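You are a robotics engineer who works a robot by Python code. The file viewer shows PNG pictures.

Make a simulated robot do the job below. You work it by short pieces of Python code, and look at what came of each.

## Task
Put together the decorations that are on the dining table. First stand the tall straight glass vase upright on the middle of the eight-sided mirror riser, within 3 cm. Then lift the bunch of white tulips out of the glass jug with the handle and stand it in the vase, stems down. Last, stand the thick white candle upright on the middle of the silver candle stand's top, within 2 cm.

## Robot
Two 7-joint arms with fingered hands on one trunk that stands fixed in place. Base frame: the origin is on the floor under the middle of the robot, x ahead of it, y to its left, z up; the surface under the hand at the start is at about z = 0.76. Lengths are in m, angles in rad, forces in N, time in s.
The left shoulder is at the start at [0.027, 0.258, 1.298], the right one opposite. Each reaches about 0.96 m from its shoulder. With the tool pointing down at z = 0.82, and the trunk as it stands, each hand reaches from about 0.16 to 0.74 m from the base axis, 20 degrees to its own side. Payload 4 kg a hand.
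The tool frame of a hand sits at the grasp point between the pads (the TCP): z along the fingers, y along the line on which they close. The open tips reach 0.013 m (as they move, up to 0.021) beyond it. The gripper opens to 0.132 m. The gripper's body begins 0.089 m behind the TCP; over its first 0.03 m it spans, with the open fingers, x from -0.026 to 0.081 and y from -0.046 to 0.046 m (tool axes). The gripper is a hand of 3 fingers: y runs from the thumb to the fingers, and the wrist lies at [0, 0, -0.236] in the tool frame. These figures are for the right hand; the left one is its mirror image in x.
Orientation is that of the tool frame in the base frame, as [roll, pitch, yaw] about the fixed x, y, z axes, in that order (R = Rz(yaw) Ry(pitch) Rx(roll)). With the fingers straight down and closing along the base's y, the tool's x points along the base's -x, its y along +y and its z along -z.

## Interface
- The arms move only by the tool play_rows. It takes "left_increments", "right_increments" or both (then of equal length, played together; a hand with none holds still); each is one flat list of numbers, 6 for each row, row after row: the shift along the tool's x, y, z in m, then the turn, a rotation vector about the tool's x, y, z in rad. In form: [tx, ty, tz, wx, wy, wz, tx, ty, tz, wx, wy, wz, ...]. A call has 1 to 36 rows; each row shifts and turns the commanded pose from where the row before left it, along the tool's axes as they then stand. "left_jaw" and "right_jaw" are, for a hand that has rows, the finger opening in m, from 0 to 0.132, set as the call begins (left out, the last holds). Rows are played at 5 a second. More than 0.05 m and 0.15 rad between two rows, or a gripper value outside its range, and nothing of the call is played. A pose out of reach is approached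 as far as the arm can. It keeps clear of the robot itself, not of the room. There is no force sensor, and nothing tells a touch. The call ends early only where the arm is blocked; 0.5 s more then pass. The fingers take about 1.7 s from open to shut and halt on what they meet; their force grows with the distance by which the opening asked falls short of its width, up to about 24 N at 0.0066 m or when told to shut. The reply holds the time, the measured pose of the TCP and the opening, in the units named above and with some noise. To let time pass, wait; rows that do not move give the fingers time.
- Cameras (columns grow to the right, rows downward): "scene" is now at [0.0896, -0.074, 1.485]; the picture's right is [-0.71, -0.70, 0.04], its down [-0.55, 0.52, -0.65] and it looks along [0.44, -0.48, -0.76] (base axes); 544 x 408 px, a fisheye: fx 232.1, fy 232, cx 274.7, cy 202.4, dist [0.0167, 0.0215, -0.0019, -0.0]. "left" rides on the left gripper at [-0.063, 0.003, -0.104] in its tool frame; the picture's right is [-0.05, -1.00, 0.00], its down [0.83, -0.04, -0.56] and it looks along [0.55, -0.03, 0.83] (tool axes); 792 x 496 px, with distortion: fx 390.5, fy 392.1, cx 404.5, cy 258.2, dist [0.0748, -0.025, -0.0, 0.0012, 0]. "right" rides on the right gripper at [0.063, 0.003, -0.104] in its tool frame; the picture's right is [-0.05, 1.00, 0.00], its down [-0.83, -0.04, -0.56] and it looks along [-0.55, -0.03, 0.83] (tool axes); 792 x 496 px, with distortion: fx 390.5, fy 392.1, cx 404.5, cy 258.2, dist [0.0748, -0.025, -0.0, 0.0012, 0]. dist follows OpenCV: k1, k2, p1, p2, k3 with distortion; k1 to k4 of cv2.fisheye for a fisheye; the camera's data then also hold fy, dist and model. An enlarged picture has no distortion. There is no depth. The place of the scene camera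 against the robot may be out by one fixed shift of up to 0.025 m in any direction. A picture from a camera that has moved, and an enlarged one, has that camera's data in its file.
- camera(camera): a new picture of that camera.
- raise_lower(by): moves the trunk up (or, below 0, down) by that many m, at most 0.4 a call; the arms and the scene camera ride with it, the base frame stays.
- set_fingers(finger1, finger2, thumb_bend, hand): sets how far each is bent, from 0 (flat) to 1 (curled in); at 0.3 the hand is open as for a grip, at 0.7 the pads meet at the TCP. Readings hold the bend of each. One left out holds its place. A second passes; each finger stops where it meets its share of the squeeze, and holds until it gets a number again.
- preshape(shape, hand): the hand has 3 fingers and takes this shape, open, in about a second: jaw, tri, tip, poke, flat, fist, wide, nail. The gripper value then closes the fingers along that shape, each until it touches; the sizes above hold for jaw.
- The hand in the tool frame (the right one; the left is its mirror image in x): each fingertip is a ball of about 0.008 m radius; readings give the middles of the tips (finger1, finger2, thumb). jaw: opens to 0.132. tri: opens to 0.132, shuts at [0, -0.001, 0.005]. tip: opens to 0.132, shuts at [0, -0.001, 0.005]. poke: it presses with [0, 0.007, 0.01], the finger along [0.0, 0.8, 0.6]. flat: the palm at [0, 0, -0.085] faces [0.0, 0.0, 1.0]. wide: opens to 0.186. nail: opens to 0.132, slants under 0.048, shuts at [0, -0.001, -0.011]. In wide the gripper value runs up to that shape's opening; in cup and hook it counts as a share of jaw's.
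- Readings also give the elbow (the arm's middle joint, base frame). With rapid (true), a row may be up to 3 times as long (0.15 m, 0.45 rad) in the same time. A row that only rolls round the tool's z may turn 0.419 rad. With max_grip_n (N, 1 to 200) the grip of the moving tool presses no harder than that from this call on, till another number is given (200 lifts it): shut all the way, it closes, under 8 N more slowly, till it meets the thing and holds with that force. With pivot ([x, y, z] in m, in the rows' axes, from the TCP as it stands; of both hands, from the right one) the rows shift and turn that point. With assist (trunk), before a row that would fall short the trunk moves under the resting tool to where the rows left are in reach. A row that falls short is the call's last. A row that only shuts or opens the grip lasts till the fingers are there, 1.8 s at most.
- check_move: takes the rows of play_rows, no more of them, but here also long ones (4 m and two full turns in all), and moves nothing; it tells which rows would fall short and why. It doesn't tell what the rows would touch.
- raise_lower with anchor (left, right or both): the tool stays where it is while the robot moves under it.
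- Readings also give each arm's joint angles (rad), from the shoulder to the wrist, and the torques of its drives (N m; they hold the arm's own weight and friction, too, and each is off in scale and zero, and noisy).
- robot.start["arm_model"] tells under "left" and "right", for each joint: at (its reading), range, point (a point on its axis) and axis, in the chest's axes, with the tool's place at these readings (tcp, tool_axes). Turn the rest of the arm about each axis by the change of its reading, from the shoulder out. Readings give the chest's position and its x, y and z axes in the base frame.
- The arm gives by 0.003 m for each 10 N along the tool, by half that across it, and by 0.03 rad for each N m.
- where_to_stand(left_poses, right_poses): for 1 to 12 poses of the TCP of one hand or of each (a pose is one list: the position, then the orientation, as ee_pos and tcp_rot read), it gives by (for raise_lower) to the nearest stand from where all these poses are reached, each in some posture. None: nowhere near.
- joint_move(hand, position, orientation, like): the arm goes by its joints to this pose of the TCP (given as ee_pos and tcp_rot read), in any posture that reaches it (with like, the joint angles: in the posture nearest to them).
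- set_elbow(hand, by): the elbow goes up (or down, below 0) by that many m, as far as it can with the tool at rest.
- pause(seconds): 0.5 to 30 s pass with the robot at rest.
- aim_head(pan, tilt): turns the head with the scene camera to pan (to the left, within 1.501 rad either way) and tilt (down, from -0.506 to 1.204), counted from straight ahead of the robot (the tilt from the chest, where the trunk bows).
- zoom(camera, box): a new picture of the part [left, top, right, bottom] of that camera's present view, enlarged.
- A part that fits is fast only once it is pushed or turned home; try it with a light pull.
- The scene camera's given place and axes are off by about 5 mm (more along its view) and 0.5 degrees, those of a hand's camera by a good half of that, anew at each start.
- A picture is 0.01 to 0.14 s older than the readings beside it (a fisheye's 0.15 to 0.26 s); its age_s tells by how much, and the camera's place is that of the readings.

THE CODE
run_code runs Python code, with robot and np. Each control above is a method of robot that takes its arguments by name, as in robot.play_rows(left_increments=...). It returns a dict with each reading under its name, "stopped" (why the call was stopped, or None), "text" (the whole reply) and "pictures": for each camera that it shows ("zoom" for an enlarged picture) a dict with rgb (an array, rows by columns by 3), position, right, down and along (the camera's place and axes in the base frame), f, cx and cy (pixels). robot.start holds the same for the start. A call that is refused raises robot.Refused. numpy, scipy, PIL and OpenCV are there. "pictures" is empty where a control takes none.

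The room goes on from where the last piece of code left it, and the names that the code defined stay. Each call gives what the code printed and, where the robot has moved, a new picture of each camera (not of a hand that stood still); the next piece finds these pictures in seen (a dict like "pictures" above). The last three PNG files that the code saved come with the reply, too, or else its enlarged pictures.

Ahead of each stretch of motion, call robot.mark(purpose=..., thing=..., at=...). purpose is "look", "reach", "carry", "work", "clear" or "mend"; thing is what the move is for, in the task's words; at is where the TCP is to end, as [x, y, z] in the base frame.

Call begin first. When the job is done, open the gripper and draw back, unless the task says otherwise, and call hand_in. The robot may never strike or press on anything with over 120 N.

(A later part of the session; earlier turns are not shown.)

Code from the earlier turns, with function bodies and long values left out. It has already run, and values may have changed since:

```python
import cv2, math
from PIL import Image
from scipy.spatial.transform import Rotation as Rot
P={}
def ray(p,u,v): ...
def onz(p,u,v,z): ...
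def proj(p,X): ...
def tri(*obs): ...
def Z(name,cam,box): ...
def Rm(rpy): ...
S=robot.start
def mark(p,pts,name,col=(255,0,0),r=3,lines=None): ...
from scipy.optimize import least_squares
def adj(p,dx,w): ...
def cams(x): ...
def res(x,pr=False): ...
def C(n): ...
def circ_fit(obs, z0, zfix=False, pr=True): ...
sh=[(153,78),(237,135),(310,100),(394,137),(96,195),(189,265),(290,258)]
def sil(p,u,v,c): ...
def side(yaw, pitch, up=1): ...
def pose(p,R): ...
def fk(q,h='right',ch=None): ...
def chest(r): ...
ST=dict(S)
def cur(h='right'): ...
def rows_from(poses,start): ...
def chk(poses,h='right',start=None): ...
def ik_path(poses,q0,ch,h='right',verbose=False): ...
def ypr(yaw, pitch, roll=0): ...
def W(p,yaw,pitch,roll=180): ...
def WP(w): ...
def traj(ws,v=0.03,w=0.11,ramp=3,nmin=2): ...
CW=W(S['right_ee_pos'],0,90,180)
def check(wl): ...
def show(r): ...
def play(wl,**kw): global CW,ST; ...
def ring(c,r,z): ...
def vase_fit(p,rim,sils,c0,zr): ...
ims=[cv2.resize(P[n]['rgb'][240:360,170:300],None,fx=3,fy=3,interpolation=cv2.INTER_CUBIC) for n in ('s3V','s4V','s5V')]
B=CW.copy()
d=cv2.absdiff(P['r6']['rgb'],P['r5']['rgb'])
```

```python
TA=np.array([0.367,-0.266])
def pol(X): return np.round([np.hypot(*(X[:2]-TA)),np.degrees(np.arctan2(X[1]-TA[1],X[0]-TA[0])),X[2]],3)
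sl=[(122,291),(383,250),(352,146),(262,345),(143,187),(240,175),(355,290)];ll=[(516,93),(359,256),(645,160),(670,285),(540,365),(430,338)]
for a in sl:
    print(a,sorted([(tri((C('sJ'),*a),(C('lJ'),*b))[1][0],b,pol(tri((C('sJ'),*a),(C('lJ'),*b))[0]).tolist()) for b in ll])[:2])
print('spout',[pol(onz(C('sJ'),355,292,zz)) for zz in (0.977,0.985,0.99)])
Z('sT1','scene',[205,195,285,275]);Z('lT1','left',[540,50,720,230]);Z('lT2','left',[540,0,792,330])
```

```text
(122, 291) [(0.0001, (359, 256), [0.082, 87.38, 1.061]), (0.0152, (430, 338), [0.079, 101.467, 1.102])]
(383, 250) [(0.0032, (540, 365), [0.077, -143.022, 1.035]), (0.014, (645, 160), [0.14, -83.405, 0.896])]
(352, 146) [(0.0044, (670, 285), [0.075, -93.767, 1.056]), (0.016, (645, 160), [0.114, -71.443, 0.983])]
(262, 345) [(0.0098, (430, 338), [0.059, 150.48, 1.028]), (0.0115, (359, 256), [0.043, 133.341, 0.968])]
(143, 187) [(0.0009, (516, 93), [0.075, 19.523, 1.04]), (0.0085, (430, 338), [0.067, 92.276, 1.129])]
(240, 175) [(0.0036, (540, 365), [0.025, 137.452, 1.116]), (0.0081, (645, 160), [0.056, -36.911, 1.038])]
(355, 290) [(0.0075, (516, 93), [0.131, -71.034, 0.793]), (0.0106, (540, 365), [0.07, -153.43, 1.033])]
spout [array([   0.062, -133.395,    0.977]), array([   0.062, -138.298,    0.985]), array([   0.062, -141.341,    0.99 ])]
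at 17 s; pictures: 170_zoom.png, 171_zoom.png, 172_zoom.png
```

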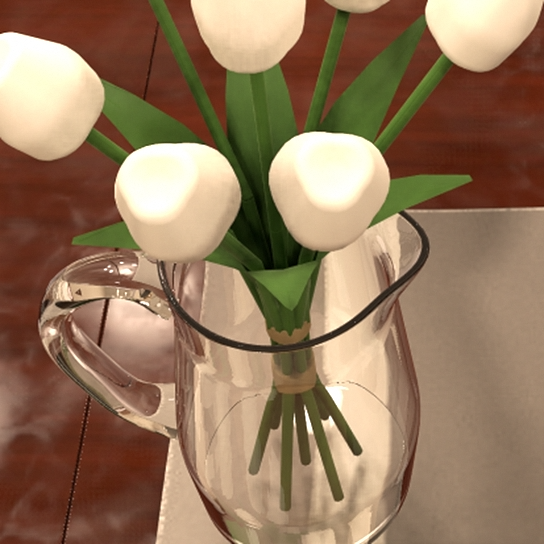

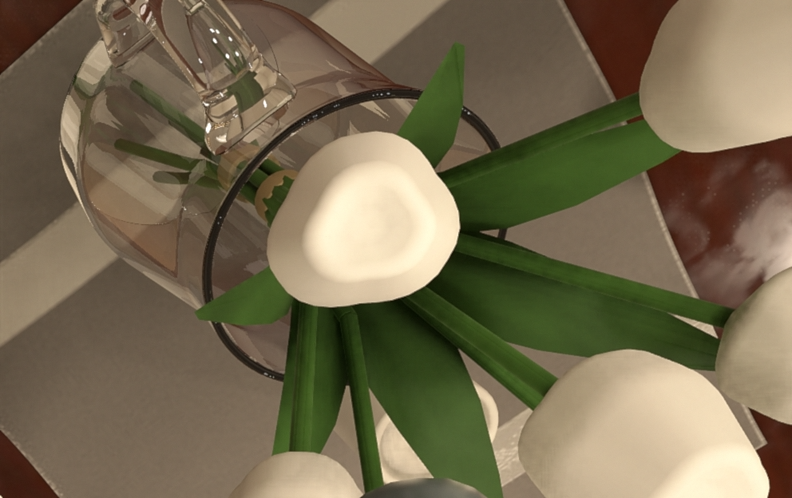

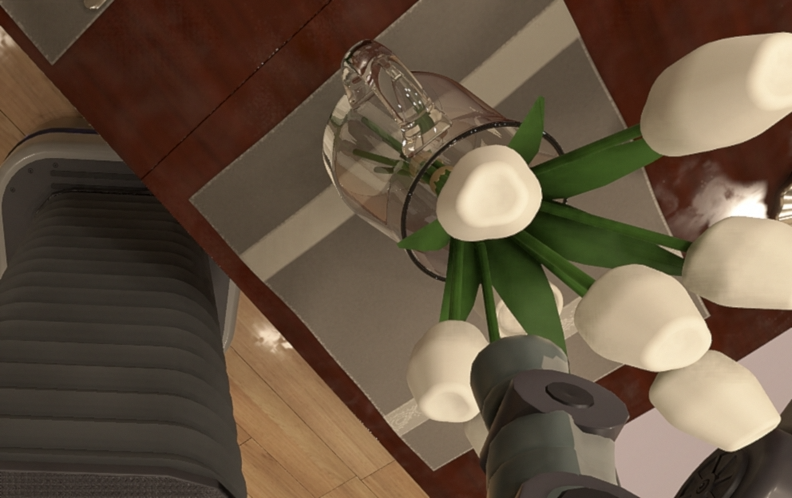

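```python
VR=np.array([0.7345,-0.756]);ZR=0.80
HEADS=np.array([[0.448,-0.268,1.105],[0.368,-0.266,1.124],[0.382,-0.335,1.094],[0.32,-0.334,1.11],[0.407,-0.2,1.095],[0.329,-0.202,1.109],[0.298,-0.239,1.109]])
LEAF=np.array([[TA[0]+0.08*np.cos(a),TA[1]+0.08*np.sin(a),1.045] for a in np.radians([20,87,150,-143,-90,-35])])
def cyl(X,c,r,z0,z1):
    dr=np.hypot(X[:,0]-c[0],X[:,1]-c[1])-r;dz=np.maximum(z0-X[:,2],X[:,2]-z1)
    return np.where((dr<0)&(dz<0),np.maximum(dr,dz),np.hypot(np.maximum(dr,0),np.maximum(dz,0)))
def pts_d(X,Q,r): return np.linalg.norm(X[:,None]-Q[None],axis=2).min(1)-r
OBS={'vase':lambda X:cyl(X,VR,0.045,0.8,0.987),'stand':lambda X:cyl(X,[0.34,-0.701],0.046,0.76,0.936),
 'candle':lambda X:cyl(X,[0.247,-0.397],0.03,0.76,0.88),'jug':lambda X:np.minimum(cyl(X,TA,0.053,0.76,0.979),pts_d(X,np.array([[0.328,-0.305,0.975]]),0.012)),
 'heads':lambda X:pts_d(X,HEADS,0.032),'leaf':lambda X:pts_d(X,LEAF,0.003),'mill':lambda X:cyl(X,[0.326,-1.1],0.03,0.76,1.0)}
def hand_sph(half=0.101):
    s=[]
    for t in np.linspace(0,1,6):
        y=half*(1-t)+0.035*t;zz=0.0-0.09*t
        s+=[(0.012,y,zz,0.012),(-0.012,y,zz,0.012),(0,-y,zz,0.013)]
    s+=[(0,yy,zz,0.028) for yy in(-0.018,0.018) for zz in(-0.113,-0.14)]+[(0.065,0.003,-0.11,0.024),(0.04,0,-0.125,0.012),(-0.04,0,-0.14,0.018),(0,0,-0.17,0.036),(0,0,-0.2,0.045),(0,0,-0.236,0.058)]
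    return np.array(s)
def clear(wl,half=0.101,q0=None,obs=None,pr=True):
    hs=hand_sph(half);ps=[WP(a) for a in wl];ik=ik_path(ps,q0 if q0 is not None else ST['right_joint angles'],chest(ST));best={}
    for i,((p,R),o) in enumerate(zip(ps,ik)):
        X=hs[:,:3]@R.T+p;rad=hs[:,3]
        wr=p-0.236*R[:,2]
        X2=np.array([wr+[0,0,-0.06]]+[(wr+[0,0,-0.05])*(1-t)+o[1]*t for t in(0.25,0.5,0.75,1)]);r2=np.array([0.045,0.05,0.05,0.06,0.07])
        for k,f in (obs or OBS).items():
            for nm,(Y,rr) in (('hand',(X,rad)),('arm',(X2,r2))):
                d=(f(Y)-rr).min()
                if d<best.get((k,nm),(9,))[0]: best[(k,nm)]=(round(float(d),3),i)
    if pr: print({k:v for k,v in best.items() if v[0]<0.08})
    return ik
G2=W([0.367,-0.266,1.006],60,6)
def back(w,d): a=w.copy();a[:3]-=d*ypr(*w[3:])[:,2];return a
def fromwrist(p,yaw,pit): return W(np.array(p)+0.236*ypr(yaw,pit)[:,2],yaw,pit)
PRE2=back(G2,0.15)
print(PRE2,back(PRE2,0.236))
t3=traj([CW,back(CW,0.09)+[0,0,0.01,0,0,0],fromwrist([0.34,-0.60,1.11],0,17),fromwrist([0.21,-0.63,1.08],38,10),PRE2],v=0.04,w=0.12)
print(len(t3),check(t3))
ik=clear(t3)
for a,o in zip(t3,ik): print(a.round(3),o[0].round(2),o[1].round(2))
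clear(traj([PRE2,G2]),q0=ik[-1][0]);
```

```text
[  0.2924  -0.3952   1.0217  60.       6.     180.    ] [  0.1751  -0.5985   1.0463  60.       6.     180.    ]
19 every row is in reach
{('vase', 'hand'): (0.023, 0), ('stand', 'hand'): (0.078, 11), ('stand', 'arm'): (0.074, 10), ('heads', 'hand'): (0.043, 14), ('heads', 'arm'): (0.06, 0), ('leaf', 'hand'): (0.054, 13)}
[  0.729  -0.754   0.951 -28.     22.    180.   ] [ 0.68  0.64 -0.21  0.73  0.1  -0.26 -0.99] [ 0.21 -0.46  1.09]
[  0.706  -0.744   0.965 -28.     22.    180.   ] [ 0.52  0.68 -0.14  0.97  0.08 -0.36 -0.93] [ 0.17 -0.47  1.08]
[  0.677  -0.727   0.982 -28.     22.    180.   ] [ 0.35  0.72 -0.06  1.21  0.06 -0.46 -0.87] [ 0.13 -0.48  1.06]
[  0.65   -0.706   0.998 -27.194  21.857 180.   ] [ 0.2   0.75  0.01  1.4   0.06 -0.54 -0.83] [ 0.09 -0.49  1.06]
[  0.628  -0.679   1.014 -22.258  20.981 180.   ] [ 0.04  0.81  0.07  1.57  0.13 -0.52 -0.83] [ 0.06 -0.51  1.07]
[  0.61   -0.654   1.026 -15.826  19.836 180.   ] [-0.12  0.88  0.13  1.69  0.23 -0.45 -0.86] [ 0.02 -0.52  1.08]
[  0.594  -0.632   1.035  -9.394  18.688 180.   ] [-0.27  0.96  0.19  1.77  0.32 -0.35 -0.88] [-0.   -0.54  1.11]
[  0.576  -0.61    1.04   -2.963  17.535 180.   ] [-0.45  1.02  0.28  1.84  0.4  -0.23 -0.91] [-0.03 -0.55  1.14]
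[  0.552  -0.588   1.041   3.465  16.37  180.   ] [-0.67  1.07  0.39  1.9   0.47 -0.08 -0.94] [-0.05 -0.56  1.17]
[  0.524  -0.569   1.041   9.891  15.192 180.   ] [-0.92  1.12  0.54  1.94  0.5   0.09 -0.95] [-0.07 -0.57  1.2 ]
[  0.495  -0.551   1.041  16.316  14.005 180.   ] [-1.15  1.14  0.67  1.95  0.46  0.27 -0.9 ] [-0.08 -0.57  1.23]
[  0.465  -0.533   1.04   22.74   12.815 180.   ] [-1.15  1.07  0.66  1.91  0.14  0.44 -0.66] [-0.1  -0.56  1.22]
[  0.434  -0.515   1.04   29.164  11.626 180.   ] [-1.15  1.01  0.66  1.88 -0.04  0.6  -0.56] [-0.12 -0.56  1.22]
[  0.404  -0.495   1.039  35.589  10.442 180.   ] [-1.15  0.96  0.66  1.87 -0.15  0.75 -0.52] [-0.13 -0.55  1.21]
[  0.375  -0.472   1.038  42.012   9.267 180.   ] [-1.15  0.92  0.66  1.87 -0.23  0.88 -0.51] [-0.14 -0.54  1.21]
[  0.346  -0.447   1.034  48.237   8.133 180.   ] [-1.15  0.89  0.64  1.88 -0.3   0.99 -0.51] [-0.15 -0.53  1.2 ]
[  0.319  -0.422   1.028  54.206   7.049 180.   ] [-1.15  0.86  0.62  1.89 -0.35  1.09 -0.53] [-0.16 -0.53  1.2 ]
[  0.299  -0.402   1.023  58.564   6.26  180.   ] [-1.15  0.85  0.59  1.9  -0.39  1.15 -0.54] [-0.16 -0.52  1.2 ]
[  0.292  -0.395   1.022  60.      6.    180.   ] [-1.15  0.84  0.58  1.9  -0.41  1.17 -0.55] [-0.16 -0.52  1.2 ]
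{('candle', 'hand'): (0.054, 5), ('candle', 'arm'): (0.055, 7), ('jug', 'hand'): (0.023, 7), ('heads', 'hand'): (0.023, 7), ('leaf', 'hand'): (0.008, 7)}
at 17 s; pictures: scene
```

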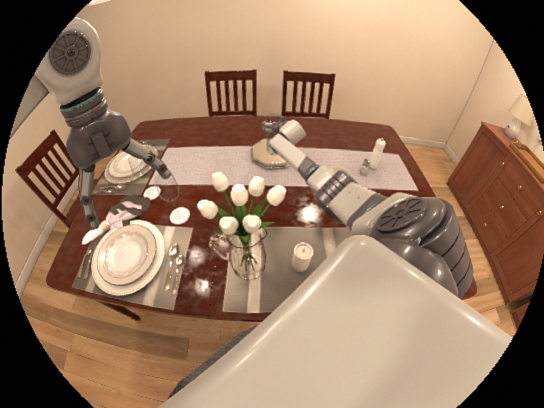

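```python
L2=G2+[0,0,0.25,0,0,0]
AB2=W([*VR,1.265],-25,6);IN2=W([*VR,1.05],-25,6)
seq=t3[1::2]+[t3[-1],back(G2,0.07),G2,G2+[0,0,0.12,0,0,0],L2]+traj([L2,W([0.52,-0.48,1.275],22,6),AB2],v=0.07,w=0.2,ramp=1)+[(AB2+IN2)/2,IN2]
print(len(seq),check(seq))
ik=clear(seq,obs={'stand':OBS['stand'],'candle':OBS['candle']})
for a,o in list(zip(seq,ik))[9:]: print(a.round(3),o[0].round(2),o[1].round(2),round(o[3],3))
```

```text
25 right hand would fall short: row 24, 25 (row 24: joint 1, 7 at its end (1 is at the shoulder); short by 0.056 m and 0.0 rad; another posture of the arm reaches the last pose; with assist the robot looks for a place from which the rows are in reach)
{('stand', 'hand'): (0.078, 5), ('stand', 'arm'): (0.074, 0), ('candle', 'hand'): (0.057, 10), ('candle', 'arm'): (0.055, 11)}
[  0.292  -0.395   1.022  60.      6.    180.   ] [-1.15  0.84  0.58  1.9  -0.41  1.17 -0.55] [-0.16 -0.52  1.2 ] 0.0
[  0.332  -0.326   1.013  60.      6.    180.   ] [-1.03  0.91  0.4   2.   -0.42  0.96 -0.55] [-0.13 -0.53  1.18] 0.0
[  0.367  -0.266   1.006  60.      6.    180.   ] [-0.85  0.98  0.18  2.05 -0.41  0.76 -0.56] [-0.1  -0.54  1.16] 0.0
[  0.367  -0.266   1.126  60.      6.    180.   ] [-1.07  1.    0.6   2.27 -0.44  0.73 -0.28] [-0.11 -0.55  1.2 ] 0.0
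[  0.367  -0.266   1.256  60.      6.    180.   ] [-1.13  1.01  1.03  2.37 -0.45  0.75  0.12] [-0.11 -0.56  1.22] 0.0
[  0.406  -0.322   1.263  49.988   6.    180.   ] [-1.13  1.01  1.08  2.29 -0.45  0.68  0.16] [-0.11 -0.56  1.22] 0.0
[  0.445  -0.377   1.27   40.1     6.    180.   ] [-1.13  1.04  1.11  2.2  -0.46  0.57  0.21] [-0.1  -0.56  1.23] 0.0
[  0.485  -0.432   1.274  30.351   6.    180.   ] [-1.13  1.09  1.13  2.11 -0.47  0.45  0.25] [-0.09 -0.57  1.24] 0.0
[  0.525  -0.487   1.275  20.764   6.    180.   ] [-1.14  1.17  1.14  2.   -0.47  0.32  0.29] [-0.07 -0.58  1.25] 0.0
[  0.566  -0.542   1.275  11.323   6.    180.   ] [-1.15  1.26  1.13  1.88 -0.48  0.18  0.34] [-0.04 -0.59  1.26] 0.0
[  0.608  -0.596   1.274   2.013   6.    180.   ] [-1.15  1.38  1.12  1.73 -0.56  0.06  0.47] [-0.   -0.6   1.27] 0.007
[  0.65   -0.65    1.273  -7.153   6.    180.   ] [-1.15  1.51  1.07  1.6  -0.33 -0.1   0.32] [ 0.04 -0.6   1.29] 0.0
[  0.692  -0.703   1.27  -16.163   6.    180.   ] [-1.11  1.68  0.95  1.37 -0.4  -0.19  0.51] [ 0.09 -0.59  1.31] 0.0
[  0.734  -0.756   1.265 -25.      6.    180.   ] [-1.15  1.89  0.86  1.07 -0.4  -0.23  0.72] [ 0.16 -0.57  1.33] 0.0
[  0.734  -0.756   1.158 -25.      6.    180.   ] [-1.15  2.04  0.47  0.93 -0.88 -0.37  1.53] [ 0.19 -0.55  1.33] 0.006
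[  0.734  -0.756   1.05  -25.      6.    180.   ] [-1.15  2.35 -0.1   0.84 -0.6  -0.65  1.98] [ 0.26 -0.5   1.35] 0.207
at 17 s; pictures: scene
```

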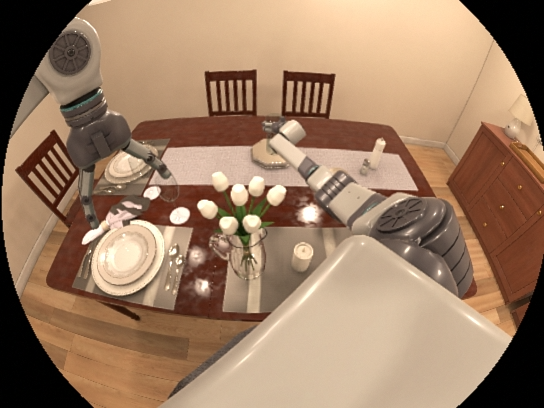

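```python
def variant(yaw0,pit,yaw1,mid,zc=1.255):
    G=W([0.367,-0.266,1.006],yaw0,pit);PRE=back(G,0.15)
    t=traj([CW,back(CW,0.09)+[0,0,0.01,0,0,0],fromwrist([0.34,-0.60,1.11],0,17),fromwrist([0.22,-0.62,1.08],yaw0*0.63,10),PRE],v=0.04,w=0.12)
    L=G.copy();L[2]=zc;AB=W([*VR,zc],yaw1,pit);IN=W([*VR,1.05],yaw1,pit)
    seq=t[1::2]+[t[-1],back(G,0.07),G,(G+L)/2,L]+traj([L,W([*mid[:2],zc],mid[2],pit),AB],v=0.06,w=0.2,ramp=1)+[AB*0.67+IN*0.33,AB*0.33+IN*0.67,IN]
    return check(seq)[:130]
for a in [(60,6,-25,(0.52,-0.48,22)),(60,6,-35,(0.52,-0.48,0)),(60,6,-15,(0.55,-0.48,35)),(60,6,-25,(0.62,-0.40,20)),(60,0,-25,(0.52,-0.48,22)),(50,6,-25,(0.52,-0.48,15)),(45,6,-25,(0.60,-0.42,5)),(45,0,-30,(0.60,-0.42,0)),(40,6,-30,(0.55,-0.48,0))]:
    print(a,variant(*a))
```

```text
(60, 6, -25, (0.52, -0.48, 22)) right hand would fall short: row 28 (row 28: joint 1 at its end (1 is at the shoulder); short by 0.047 m and 0.0 rad; another post
(60, 6, -35, (0.52, -0.48, 0)) right hand would fall short: row 27, 28, 29 (row 27: joint 5 at its end (1 is at the shoulder); short by 0.042 m and 0.0 rad; anot
(60, 6, -15, (0.55, -0.48, 35)) every row is in reach
(60, 6, -25, (0.62, -0.4, 20)) right hand would fall short: row 29 (row 29: joint 1 at its end (1 is at the shoulder); short by 0.046 m and 0.0 rad; another post
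(60, 0, -25, (0.52, -0.48, 22)) every row is in reach
(50, 6, -25, (0.52, -0.48, 15)) every row is in reach
(45, 6, -25, (0.6, -0.42, 5)) every row is in reach
(45, 0, -30, (0.6, -0.42, 0)) every row is in reach
(40, 6, -30, (0.55, -0.48, 0)) every row is in reach
at 17 s; pictures: scene
```

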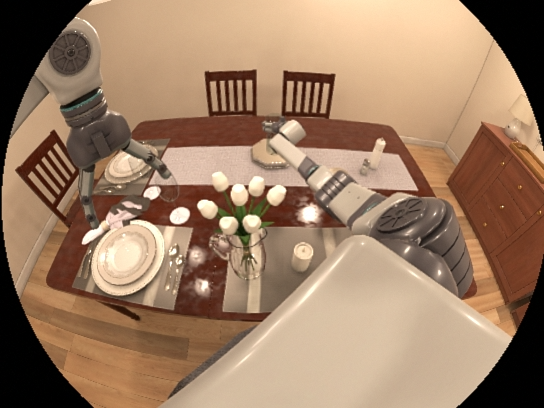

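```python
B1=back(CW,0.09)+[0,0,0.01,0,0,0]
robot.mark(purpose='clear',thing='tall straight glass vase',at=B1[:3].tolist())
r=robot.preshape(shape='wide',hand='right');ST=r;show(r);print(r['right_fingertips'])
if r['right_gripper_width']>0.12:
    r=play(traj([CW,B1],v=0.03))
    P['r7']=robot.camera(camera='right')['pictures']['right']
    Z('s7V','scene',[238,108,318,188])
```

```text
t 17.9 stopped None tcp [ 0.7359 -0.7552  0.9477] err [-0.0011  0.0013  0.0012] rot err [-0.003  -0.002   0.0008] w 0.1484 bend [0.1, 0.06, 0.33]
 q [0.688, 0.635, -0.206, 0.721, 0.094, -0.251, -0.99] elbow [0.215, -0.4538, 1.0939] tau [12.86, 11.01, 4.79, 6.62, -1.11, 0.83, 0.12] chest [-0.0088, -0.0027, 1.2986]
[[0.0125, 0.0947, -0.0076], [-0.0126, 0.0982, -0.0102], [0.0, -0.0971, -0.0104]]
t 20.3 stopped None tcp [ 0.662  -0.717   0.9922] err [-0.0013  0.0003  0.002 ] rot err [0.0006 0.0006 0.0006] w 0.1857 bend [0.02, 0.02, 0.0]
 q [0.255, 0.717, 0.014, 1.344, 0.063, -0.532, -0.88] elbow [0.1119, -0.4826, 1.0535] tau [9.96, 12.45, 7.09, 6.09, -1.17, 0.82, 0.09] chest [-0.0089, -0.0028, 1.2984]
at 20 s; pictures: scene, right, 190_zoom.png
```

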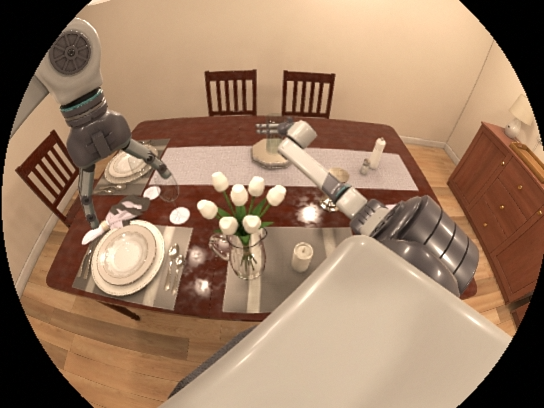

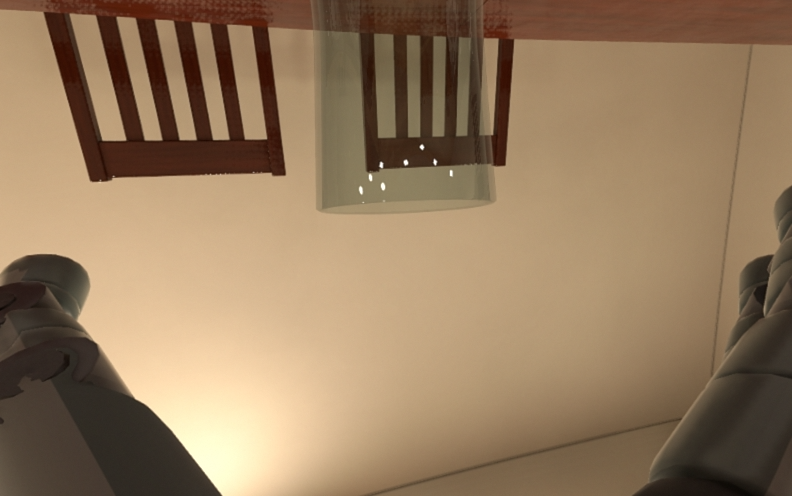

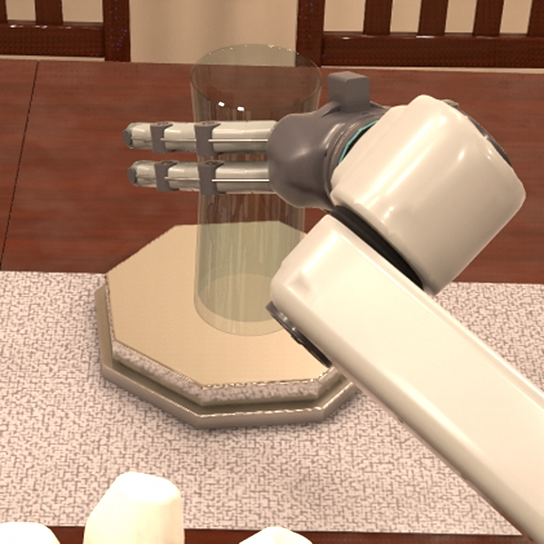

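```python
Z('r7V','right',[280,60,540,260]);Image.fromarray(P['r7V']['rgb']).save('a.png')
print([sil(P['r7'],*q,VR) for q in [(317,208),(316,140),(314,60),(496,199),(490,130),(484,60)]])
G2=W([0.367,-0.266,1.006],57,3);PRE2=back(G2,0.15)
t3=traj([CW,fromwrist([0.34,-0.60,1.11],0,17),fromwrist([0.215,-0.625,1.08],36,9),PRE2],v=0.04,w=0.12)
print(len(t3));clear(t3)
LP,LR=np.array(S['left_ee_pos']),Rm([np.pi,0,np.pi])
n=len(t3);s=np.linspace(0,1,n+1)[1:];s=s*s*(3-2*s)
lrows=rows_from([(LP+[0,0.11*k,0],LR) for k in s],(LP,LR))
c=robot.check_move(right_increments=rows_from([WP(a) for a in t3],WP(CW)),left_increments=lrows);print(c['text'])
if c['text'].startswith('every row'):
    robot.mark(purpose='reach',thing='bunch of white tulips',at=G2[:3].tolist())
    r=play(t3,left_increments=lrows);print(r['left_ee_pos'],r['left_elbow'])
```

```text
[(0.0452, 0.986), (0.0427, 0.955), (0.0401, 0.92), (0.0441, 0.986), (0.0411, 0.954), (0.0382, 0.924)]
16
{('vase', 'hand'): (0.071, 0), ('stand', 'arm'): (0.074, 7), ('candle', 'hand'): (0.073, 15), ('jug', 'hand'): (0.078, 12), ('heads', 'hand'): (0.036, 11), ('leaf', 'hand'): (0.049, 10)}
every row is in reach
left fingertips at the last pose, as now bent (base frame): [[0.42, 0.117, 1.238], [0.396, 0.117, 1.238], [0.408, -0.032, 1.239]]
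right fingertips at the last pose, as now bent (base frame): [[0.19, -0.347, 1.004], [0.191, -0.346, 1.028], [0.36, -0.46, 1.016]]
t 24.7 stopped None tcp [ 0.284  -0.3916  1.0147] err [-0.0014  0.      0.0008] rot err [-0.0011  0.0027 -0.0017] w 0.1857 bend [0.02, 0.02, 0.0]
 q [-0.916, 0.565, 0.585, 1.885, -0.674, 1.292, -0.351] elbow [-0.1878, -0.4569, 1.1194] tau [-2.18, 5.84, 8.53, 4.98, 0.73, 0.61, 0.0] chest [-0.0113, -0.0018, 1.2997]
[0.4072, 0.0423, 1.2426] [0.3268, 0.3966, 1.3812]
at 25 s; pictures: scene, right, left, a.png
```

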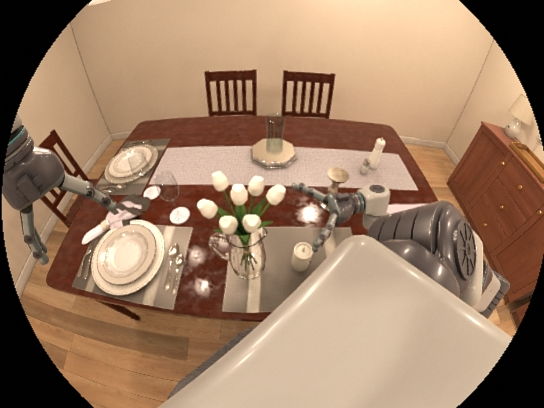

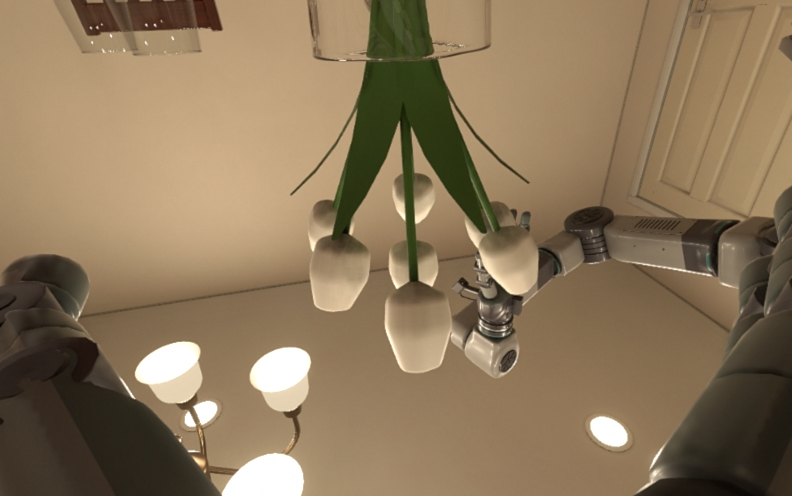

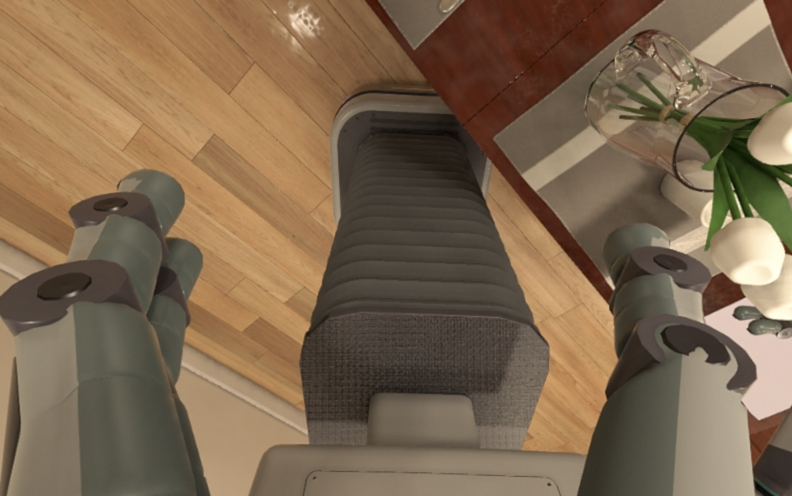

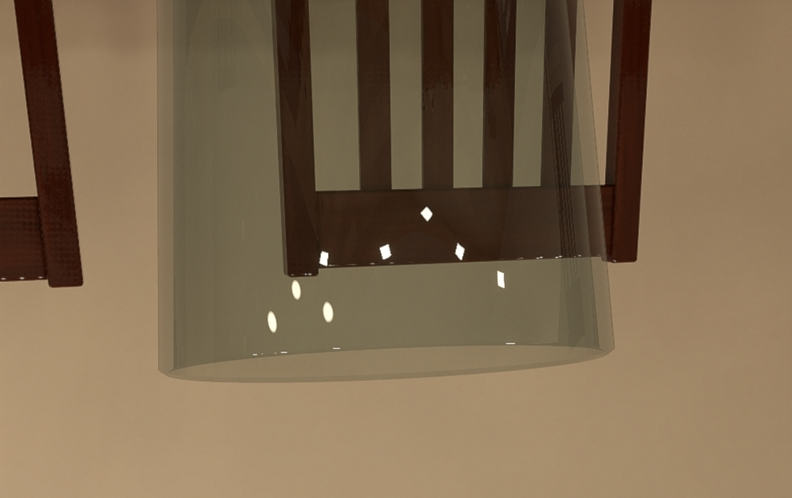

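```python
P['r8']=seen['right'];P['l8']=seen['left'];P['s8']=seen['scene']
p=P['r8'];print(p['position'])
print('rim',[sil(p,*q,TA) for q in [(313,57),(491,46)]])
print('left',[sil(p,*q,TA) for q in [(370,10),(366,60),(360,90),(352,115),(335,145),(310,175),(291,194)]])
print('right',[sil(p,*q,TA) for q in [(428,10),(437,58),(446,85),(460,112),(480,142),(505,167),(528,182)]])
Z('r8T','right',[280,0,540,200]);Z('s8V','scene',[240,108,310,178]);Z('l8T','left',[590,20,792,260])
hr=[(413,190),(413,265),(330,222),(340,272),(418,327),(509,260),(488,222)]
for a in sh:
    print(a,sorted([(tri((C('sJ'),*a),(P['r8'],*b))[1][0],b,tri((C('sJ'),*a),(P['r8'],*b))[0].round(3).tolist()) for b in hr])[:2])
```

```text
[ 0.2222 -0.4796  0.9594]
rim [(0.0491, 0.973), (0.0516, 0.973)]
left [(0.0148, 0.953), (0.0195, 0.977), (0.0248, 0.992), (0.0313, 1.005), (0.0441, 1.022), (0.0626, 1.038), (0.0763, 1.047)]
right [(0.0169, 0.955), (0.0217, 0.978), (0.027, 0.992), (0.0356, 1.007), (0.0485, 1.025), (0.0648, 1.039), (0.0794, 1.047)]
(153, 78) [(0.0036, (330, 222), [0.449, -0.267, 1.102]), (0.0106, (413, 265), [0.394, -0.234, 1.153])]
(237, 135) [(0.0026, (413, 265), [0.368, -0.265, 1.121]), (0.0044, (330, 222), [0.41, -0.297, 1.074])]
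(310, 100) [(0.0003, (418, 327), [0.343, -0.295, 1.147]), (0.0011, (340, 272), [0.381, -0.328, 1.095])]
(394, 137) [(0.0004, (418, 327), [0.319, -0.333, 1.11]), (0.0015, (340, 272), [0.346, -0.362, 1.065])]
(96, 195) [(0.0036, (413, 190), [0.408, -0.199, 1.089]), (0.0143, (509, 260), [0.333, -0.165, 1.168])]
(189, 265) [(0.0008, (509, 260), [0.313, -0.194, 1.135]), (0.0019, (488, 222), [0.332, -0.204, 1.101])]
(290, 258) [(0.0004, (509, 260), [0.299, -0.241, 1.108]), (0.0026, (488, 222), [0.314, -0.252, 1.078])]
at 25 s; pictures: 196_zoom.png, 197_zoom.png, 198_zoom.png
```

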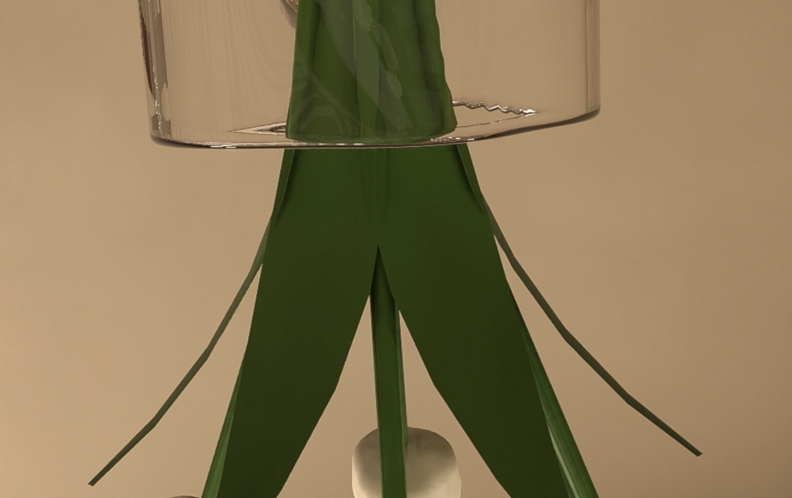

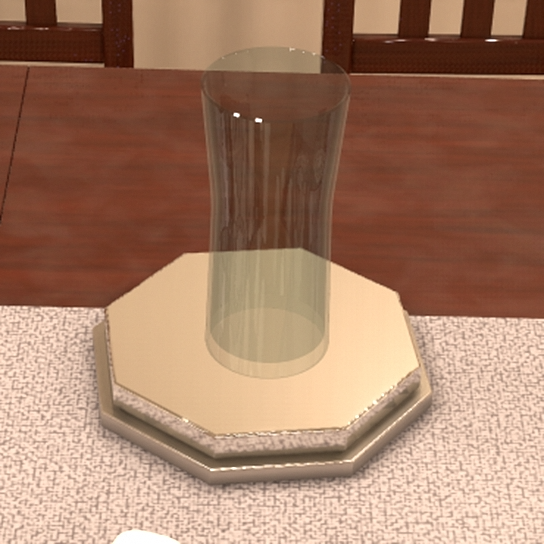

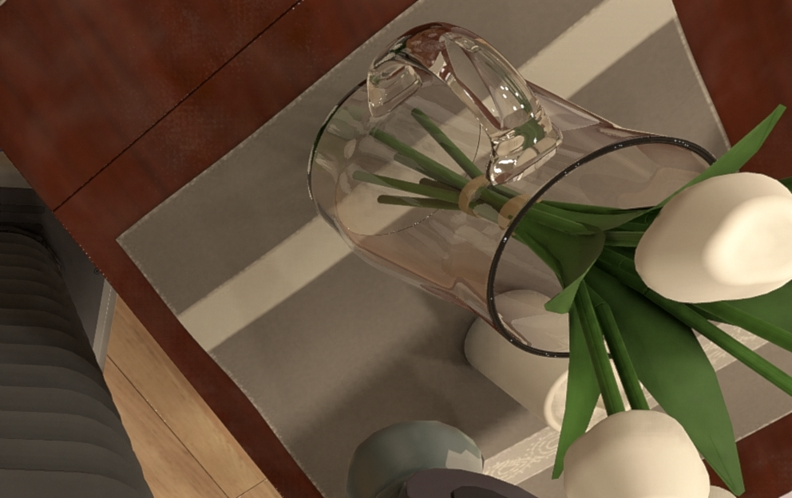

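```python
G2=W([0.367,-0.2655,1.003],57,3)
t=traj([CW,G2],v=0.03);print(check(t));clear(t)
r=play(t)
P['r9']=robot.camera(camera='right')['pictures']['right'];Image.fromarray(P['r9']['rgb']).save('a.png')
r=play([G2],right_jaw=0.0,max_grip_n=14)
print(r['right_fingertips'])
Z('s9T','scene',[190,165,310,285]);Image.fromarray(P['s9T']['rgb']).save('b.png')
```

```text
every row is in reach
{('candle', 'hand'): (0.043, 4), ('candle', 'arm'): (0.039, 7), ('jug', 'hand'): (0.021, 7), ('heads', 'hand'): (0.031, 7), ('leaf', 'hand'): (0.015, 7)}
t 26.7 stopped None tcp [ 0.3658 -0.2661  1.0037] err [-0.0012 -0.0006  0.0007] rot err [ 0.0001  0.001  -0.0037] w 0.1857 bend [0.02, 0.02, 0.0]
 q [-0.686, 0.599, 0.248, 2.0, -0.833, 0.948, -0.265] elbow [-0.1358, -0.4576, 1.0733] tau [-0.23, 5.53, 6.26, 6.83, 0.47, 0.53, 0.09] chest [-0.0109, -0.0015, 1.2998]
t 31.2 stopped None tcp [ 0.3657 -0.2661  1.0033] err [-0.0013 -0.0006  0.0003] rot err [-0.002   0.0032  0.0003] w 0.0848 bend [0.48, 0.43, 0.43]
 q [-0.688, 0.599, 0.248, 2.0, -0.833, 0.948, -0.265] elbow [-0.1358, -0.4576, 1.0733] tau [0.22, 5.91, 6.87, 6.41, 0.65, 0.56, 0.07] chest [-0.0109, -0.0015, 1.2997]
[[0.0122, 0.0443, 0.0048], [-0.0114, 0.0533, 0.005], [0.0004, -0.0552, 0.0031]]
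at 31 s; pictures: scene, right, a.png, b.png
```

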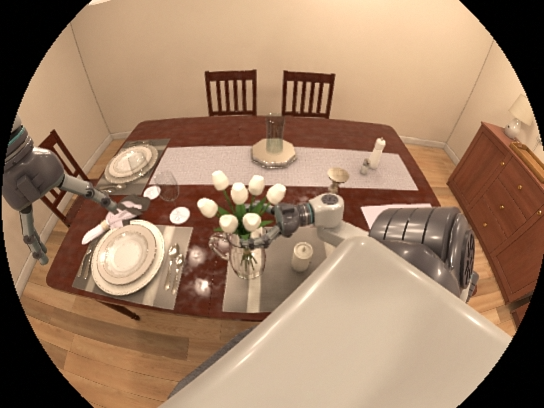

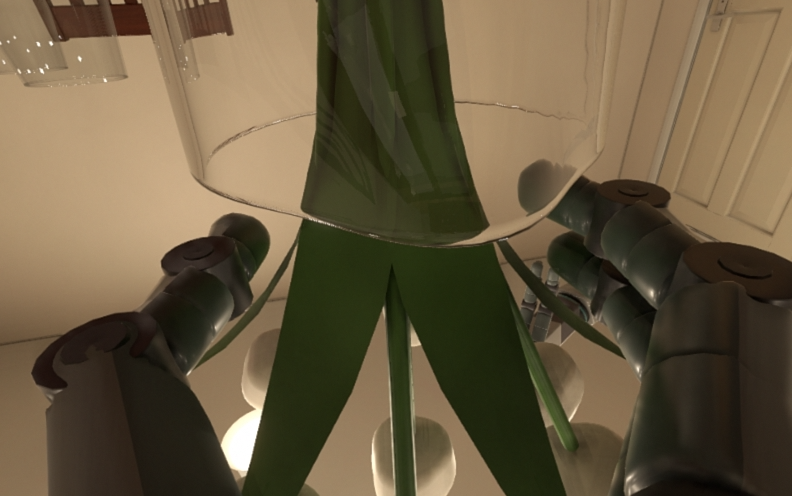

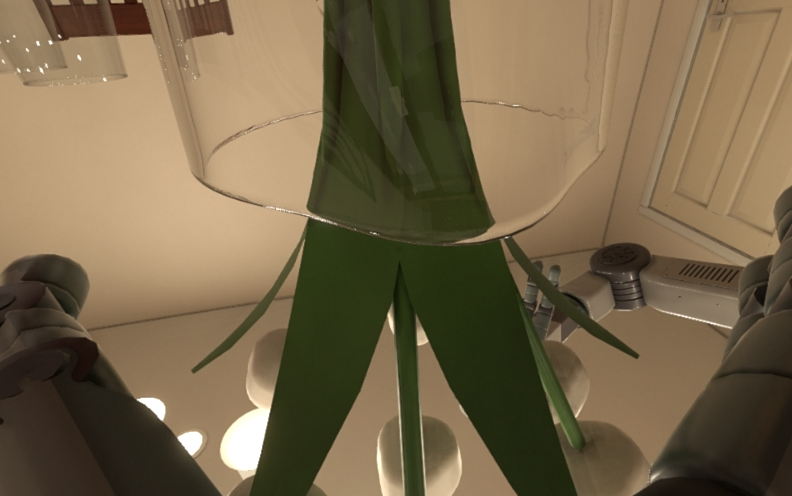

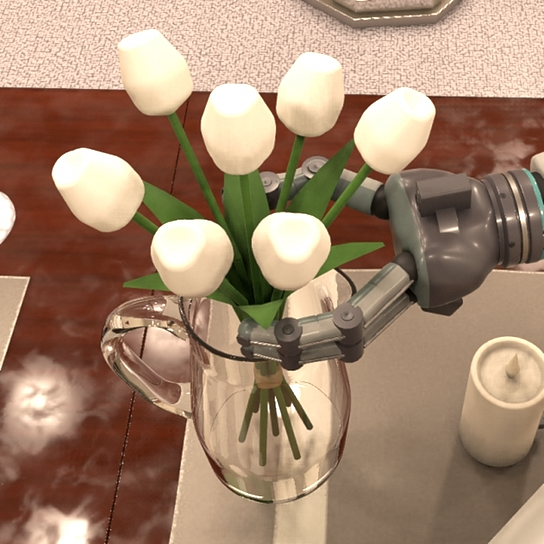

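```python
P['r10']=seen['right']
robot.mark(purpose='carry',thing='bunch of white tulips',at=[0.7345,-0.756,1.05])
r=play(traj([CW,CW+[0,0,0.05,0,0,0]],v=0.015));print(r['right_fingertips'])
Z('s10T','scene',[190,155,320,285]);Z('l10T','left',[590,20,792,260])
```

```text
t 32.9 stopped None tcp [ 0.3666 -0.2659  1.0545] err [-0.0004 -0.0004  0.0015] rot err [-0.0022  0.0063 -0.0028] w 0.0489 bend [0.64, 0.53, 0.53]
 q [-0.733, 0.641, 0.337, 2.112, -0.824, 0.909, -0.154] elbow [-0.142, -0.4695, 1.0851] tau [0.43, 6.42, 7.36, 7.57, 0.91, 0.44, 0.1] chest [-0.0109, -0.0016, 1.2997]
[[0.0125, 0.0189, 0.0047], [-0.0122, 0.037, 0.0055], [0.0004, -0.0374, 0.004]]
at 33 s; pictures: scene, right, 206_zoom.png, 207_zoom.png
```

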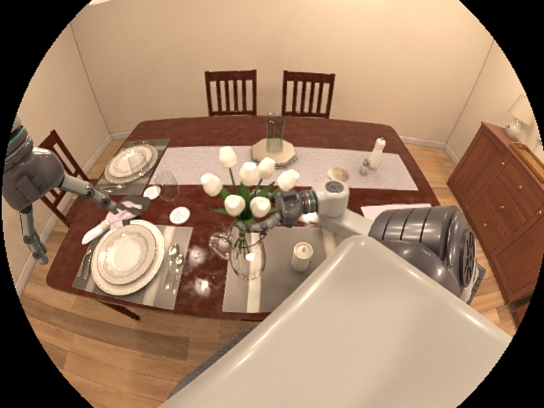

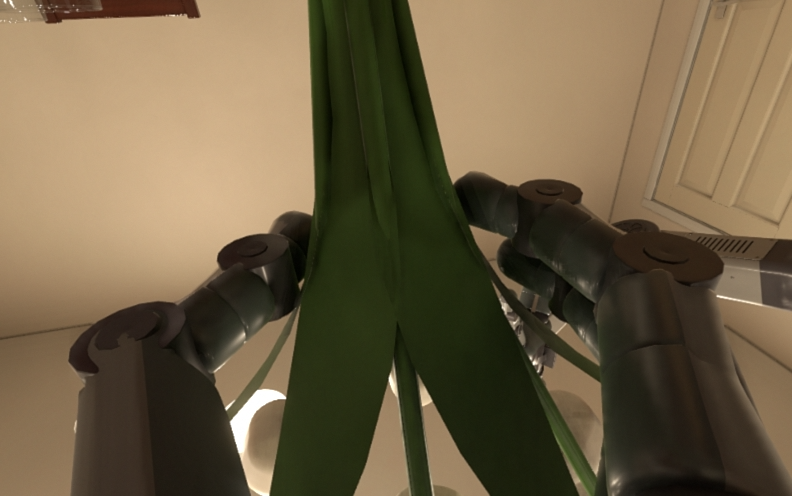

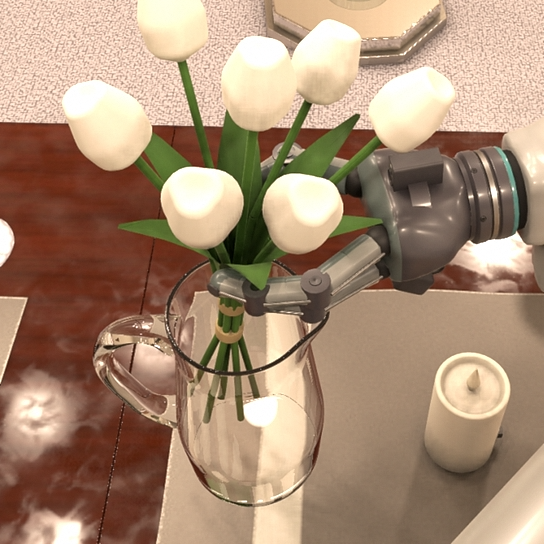

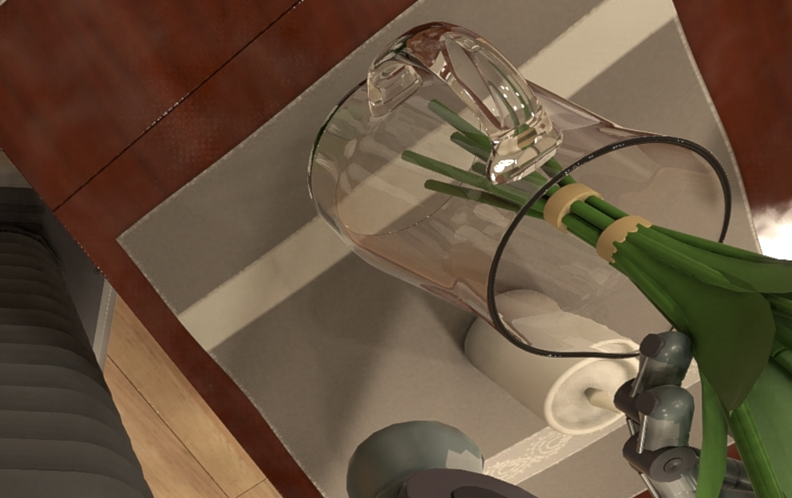

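```python
M={}
M['bl']=tri((C('sJ'),268,382),(C('rJ'),585,95))[0];M['bu']=tri((C('sJ'),264,353),(C('rJ'),712,105))[0]
for k,q in dict(e55=(242,443),e120=(263,465),e180=(297,459),e240=(310,429),ec=(276,438),e0=(255,415)).items(): M[k]=onz(C('sJ'),*q,0.771)
M['hA']=np.array([0.449,-0.267,1.102]);M['hB']=np.array([0.368,-0.265,1.122]);M['hC']=np.array([0.381,-0.328,1.095]);M['hD']=np.array([0.319,-0.333,1.11]);M['hE']=np.array([0.407,-0.2,1.093]);M['hF']=np.array([0.331,-0.203,1.105]);M['hG']=np.array([0.299,-0.24,1.108])
M['l87']=tri((C('sJ'),122,291),(C('lJ'),359,256))[0];M['l20']=tri((C('l8T'),784,104),(C('lJ'),516,93),(C('sJ'),143,187))[0]
M['l217']=tri((C('sJ'),383,250),(C('l8T'),742,494),(P['r8'],486,231))[0]
M['l150']=tri((C('sJ'),262,345),(C('l8T'),555,478),(P['r8'],528,182))[0]
M['l270']=tri((C('sJ'),352,146),(P['r8'],335,238))[0]
for k in M: print(k,M[k],pol(M[k]))
O0=np.array([*TA,0.771])
def bunch_fit(obs,x0=None,pr=True):
    def tf(y,X): return Rot.from_rotvec(y[3:]).apply(X-O0)+y[:3]
    def f(y):
        r=[]
        for p,d in obs:
            for k,q in d.items():
                o,dd=ray(p,*q);v=tf(y,M[k])-o;e=np.cross(v,dd)
                r+=list(e*(0.5 if k[0]=='h' else 1))
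        return np.array(r)
    s=least_squares(f,x0 if x0 is not None else np.r_[O0,0,0,0],loss='soft_l1',f_scale=0.002)
    ax=Rot.from_rotvec(s.x[3:]).apply([0,0,1])
    if pr:
        print('foot',s.x[:3],'axis',ax,'tilt deg',np.degrees(np.arccos(ax[2])),'rotvec',s.x[3:])
        print([(k,round(float(e)*1000,1)) for k,e in zip([k for p,d in obs for k in d],np.linalg.norm(s.fun.reshape(-1,3),axis=1))])
    return s.x,ax
o1=[(C('s10T'),dict(bl=(229,331),bu=(231,306),e55=(193,391),e120=(208,421),e180=(241,418),e240=(257,397),ec=(222,396),hB=(257,84),hC=(327,62),hD=(411,109),hE=(107,125),hF=(202,207),hG=(302,213),l87=(119,226),l217=(383,218),l270=(359,114),l150=(256,290))),
    (C('l10T'),dict(bl=(572,207),bu=(625,238),e0=(431,103),e55=(404,156),e120=(426,185)))]
b1,ax1=bunch_fit(o1)
print(tri((C('s10T'),229,331),(C('l10T'),572,207)),tri((C('s10T'),231,306),(C('l10T'),625,238)))
print('l8',proj(C('l8T'),[M[k] for k in('e0','e55','e120','e180','e240','ec','bl','bu')]))
```

```text
bl [ 0.3668 -0.2661  0.8613] [   0.    -150.025    0.861]
bu [ 0.3669 -0.2667  0.9005] [  0.001 -96.78    0.9  ]
e55 [ 0.3814 -0.2448  0.771 ] [ 0.026 55.79   0.771]
e120 [ 0.3561 -0.2447  0.771 ] [  0.024 117.062   0.771]
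e180 [ 0.3414 -0.2668  0.771 ] [   0.026 -178.296    0.771]
e240 [ 0.3528 -0.2909  0.771 ] [   0.029 -119.633    0.771]
ec [ 0.366  -0.2666  0.771 ] [   0.001 -151.43     0.771]
e0 [ 0.3926 -0.2675  0.771 ] [ 0.026 -3.335  0.771]
hA [ 0.449 -0.267  1.102] [ 0.082 -0.699  1.102]
hB [ 0.368 -0.265  1.122] [ 0.001 45.     1.122]
hC [ 0.381 -0.328  1.095] [  0.064 -77.276   1.095]
hD [ 0.319 -0.333  1.11 ] [   0.082 -125.618    1.11 ]
hE [ 0.407 -0.2    1.093] [ 0.077 58.782  1.093]
hF [ 0.331 -0.203  1.105] [  0.073 119.745   1.105]
hG [ 0.299 -0.24   1.108] [  0.073 159.075   1.108]
l87 [ 0.3708 -0.1837  1.0611] [ 0.082 87.38   1.061]
l20 [ 0.4375 -0.2414  1.0417] [ 0.075 19.26   1.042]
l217 [ 0.2942 -0.3025  1.0576] [   0.081 -153.346    1.058]
l150 [ 0.2978 -0.2188  1.0572] [  0.084 145.709   1.057]
l270 [ 0.3633 -0.3446  1.0574] [  0.079 -92.704   1.057]
foot [ 0.3847 -0.2538  0.8492] axis [-0.1198 -0.0699  0.9903] tilt deg 7.972909376841091 rotvec [ 0.0736 -0.1181 -0.0583]
[('bl', 5.8), ('bu', 3.1), ('e55', 5.4), ('e120', 0.1), ('e180', 1.4), ('e240', 4.5), ('ec', 1.1), ('hB', 1.7), ('hC', 1.7), ('hD', 2.2), ('hE', 1.9), ('hF', 1.7), ('hG', 1.1), ('l87', 3.2), ('l217', 1.6), ('l270', 2.2), ('l150', 1.6), ('bl', 7.8), ('bu', 7.0), ('e0', 22.5), ('e55', 20.7), ('e120', 15.0)]
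(array([ 0.3781, -0.2646,  0.9415]), [0.001, 0.001]) (array([ 0.3741, -0.2666,  0.977 ]), [0.0017, 0.0017])
l8 [[412.961  111.6388]
 [371.7828 128.5015]
 [358.5182 169.7118]
 [383.4858 194.5188]
 [425.3283 178.5802]
 [396.4383 155.7504]
 [471.1798 189.5794]
 [512.7705 208.3851]]
at 33 s; pictures: none, as the robot has not moved
```

```python
o1[1]=(C('l10T'),dict(bl=(572,207),bu=(625,238),e55=(431,103),e120=(404,156),e180=(426,185),ec=(453,137)))
b1,ax1=bunch_fit(o1)
p,R=cur();print('tcp',p,'foot in tool',R.T@(b1[:3]-p),'axis in tool',R.T@ax1)
print('axis at tcp height',b1[:3]+ax1*(p[2]-b1[2])/ax1[2])
def tfb(y,X): return Rot.from_rotvec(y[3:]).apply(np.array(X)-O0)+y[:3]
print([pol(tfb(b1,M[k])) for k in ('e0','e55','e120','e180','e240')])
print('jug profile',[sil(C('sJ'),*q,TA) for q in [(183,335),(189,365),(190,400),(196,440),(208,470),(337,330),(346,370),(350,400),(347,440)]])
P['r11']=seen['right']
```

```text
foot [ 0.3894 -0.2562  0.842 ] axis [-0.1216 -0.0746  0.9898] tilt deg 8.202830201387373 rotvec [ 0.0789 -0.1195 -0.0667]
[('bl', 5.3), ('bu', 2.8), ('e55', 4.7), ('e120', 1.4), ('e180', 0.2), ('e240', 5.1), ('ec', 1.0), ('hB', 0.9), ('hC', 0.5), ('hD', 1.0), ('hE', 1.0), ('hF', 1.5), ('hG', 0.8), ('l87', 2.8), ('l217', 1.7), ('l270', 0.4), ('l150', 1.2), ('bl', 8.5), ('bu', 6.0), ('e55', 2.4), ('e120', 2.3), ('e180', 2.3), ('ec', 1.9)]
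tcp [ 0.3666 -0.2659  1.0545] foot in tool [ 0.2109 -0.0147  0.0328] axis in tool [-0.9804  0.0651 -0.1858]
axis at tcp height [ 0.3633 -0.2722  1.0545]
[array([0.048, 7.759, 0.845]), array([ 0.048, 38.165,  0.845]), array([ 0.034, 67.759,  0.842]), array([  0.011, 105.496,   0.839]), array([  0.016, -63.763,   0.838])]
jug profile [(0.0502, 0.952), (0.0509, 0.914), (0.0558, 0.869), (0.0587, 0.808), (0.0556, 0.751), (0.0502, 0.931), (0.0563, 0.878), (0.0593, 0.834), (0.0573, 0.766)]
at 33 s; pictures: none, as the robot has not moved
```

```python
def toW(p,R):
    zt=R[:,2];yaw=np.degrees(np.arctan2(zt[1],zt[0]));pit=np.degrees(np.arcsin(-zt[2]))
    D=side(yaw,pit,1).T@R;roll=np.degrees(np.arctan2(D[1,0],D[0,0]))%360
    return W(p,yaw,pit,roll)
def upright(foot,ax,target_foot,dyaw=0):
    # hand pose that stands the bunch vertical with its foot at target_foot (relative to the commanded pose)
    p,R=WP(CW);v=np.cross(ax,[0,0,1]);ang=np.arccos(np.clip(ax[2],-1,1))
    Rc=Rot.from_euler('z',np.radians(dyaw)).as_matrix()@Rot.from_rotvec(v/np.linalg.norm(v)*ang).as_matrix()
    return toW(np.array(target_foot)+Rc@(p-foot),Rc@R)
U1=upright(b1[:3],ax1,[*TA,0.875]);print(U1)
t=traj([CW,U1],v=0.015,w=0.04);print(len(t),check(t))
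r=play(t);print(r['right_fingertips'])
Z('s11T','scene',[185,145,325,285]);Z('l11T','left',[590,20,792,260])
```

```text
[  0.3704  -0.2594   1.0873  57.4182  10.3945 183.5777]
6 every row is in reach
t 34.6 stopped None tcp [ 0.3682 -0.2597  1.0889] err [-0.0022 -0.0003  0.0016] rot err [ 0.0067 -0.0011 -0.0007] w 0.0469 bend [0.64, 0.54, 0.53]
 q [-0.817, 0.78, 0.463, 2.225, -0.867, 0.817, 0.089] elbow [-0.1333, -0.5029, 1.1251] tau [1.22, 6.97, 7.87, 5.84, 1.07, 0.4, 0.18] chest [-0.0108, -0.0017, 1.2997]
[[0.0112, 0.0194, 0.0047], [-0.0127, 0.0353, 0.0046], [0.0004, -0.036, 0.0039]]
at 35 s; pictures: scene, right, 211_zoom.png, 212_zoom.png
```

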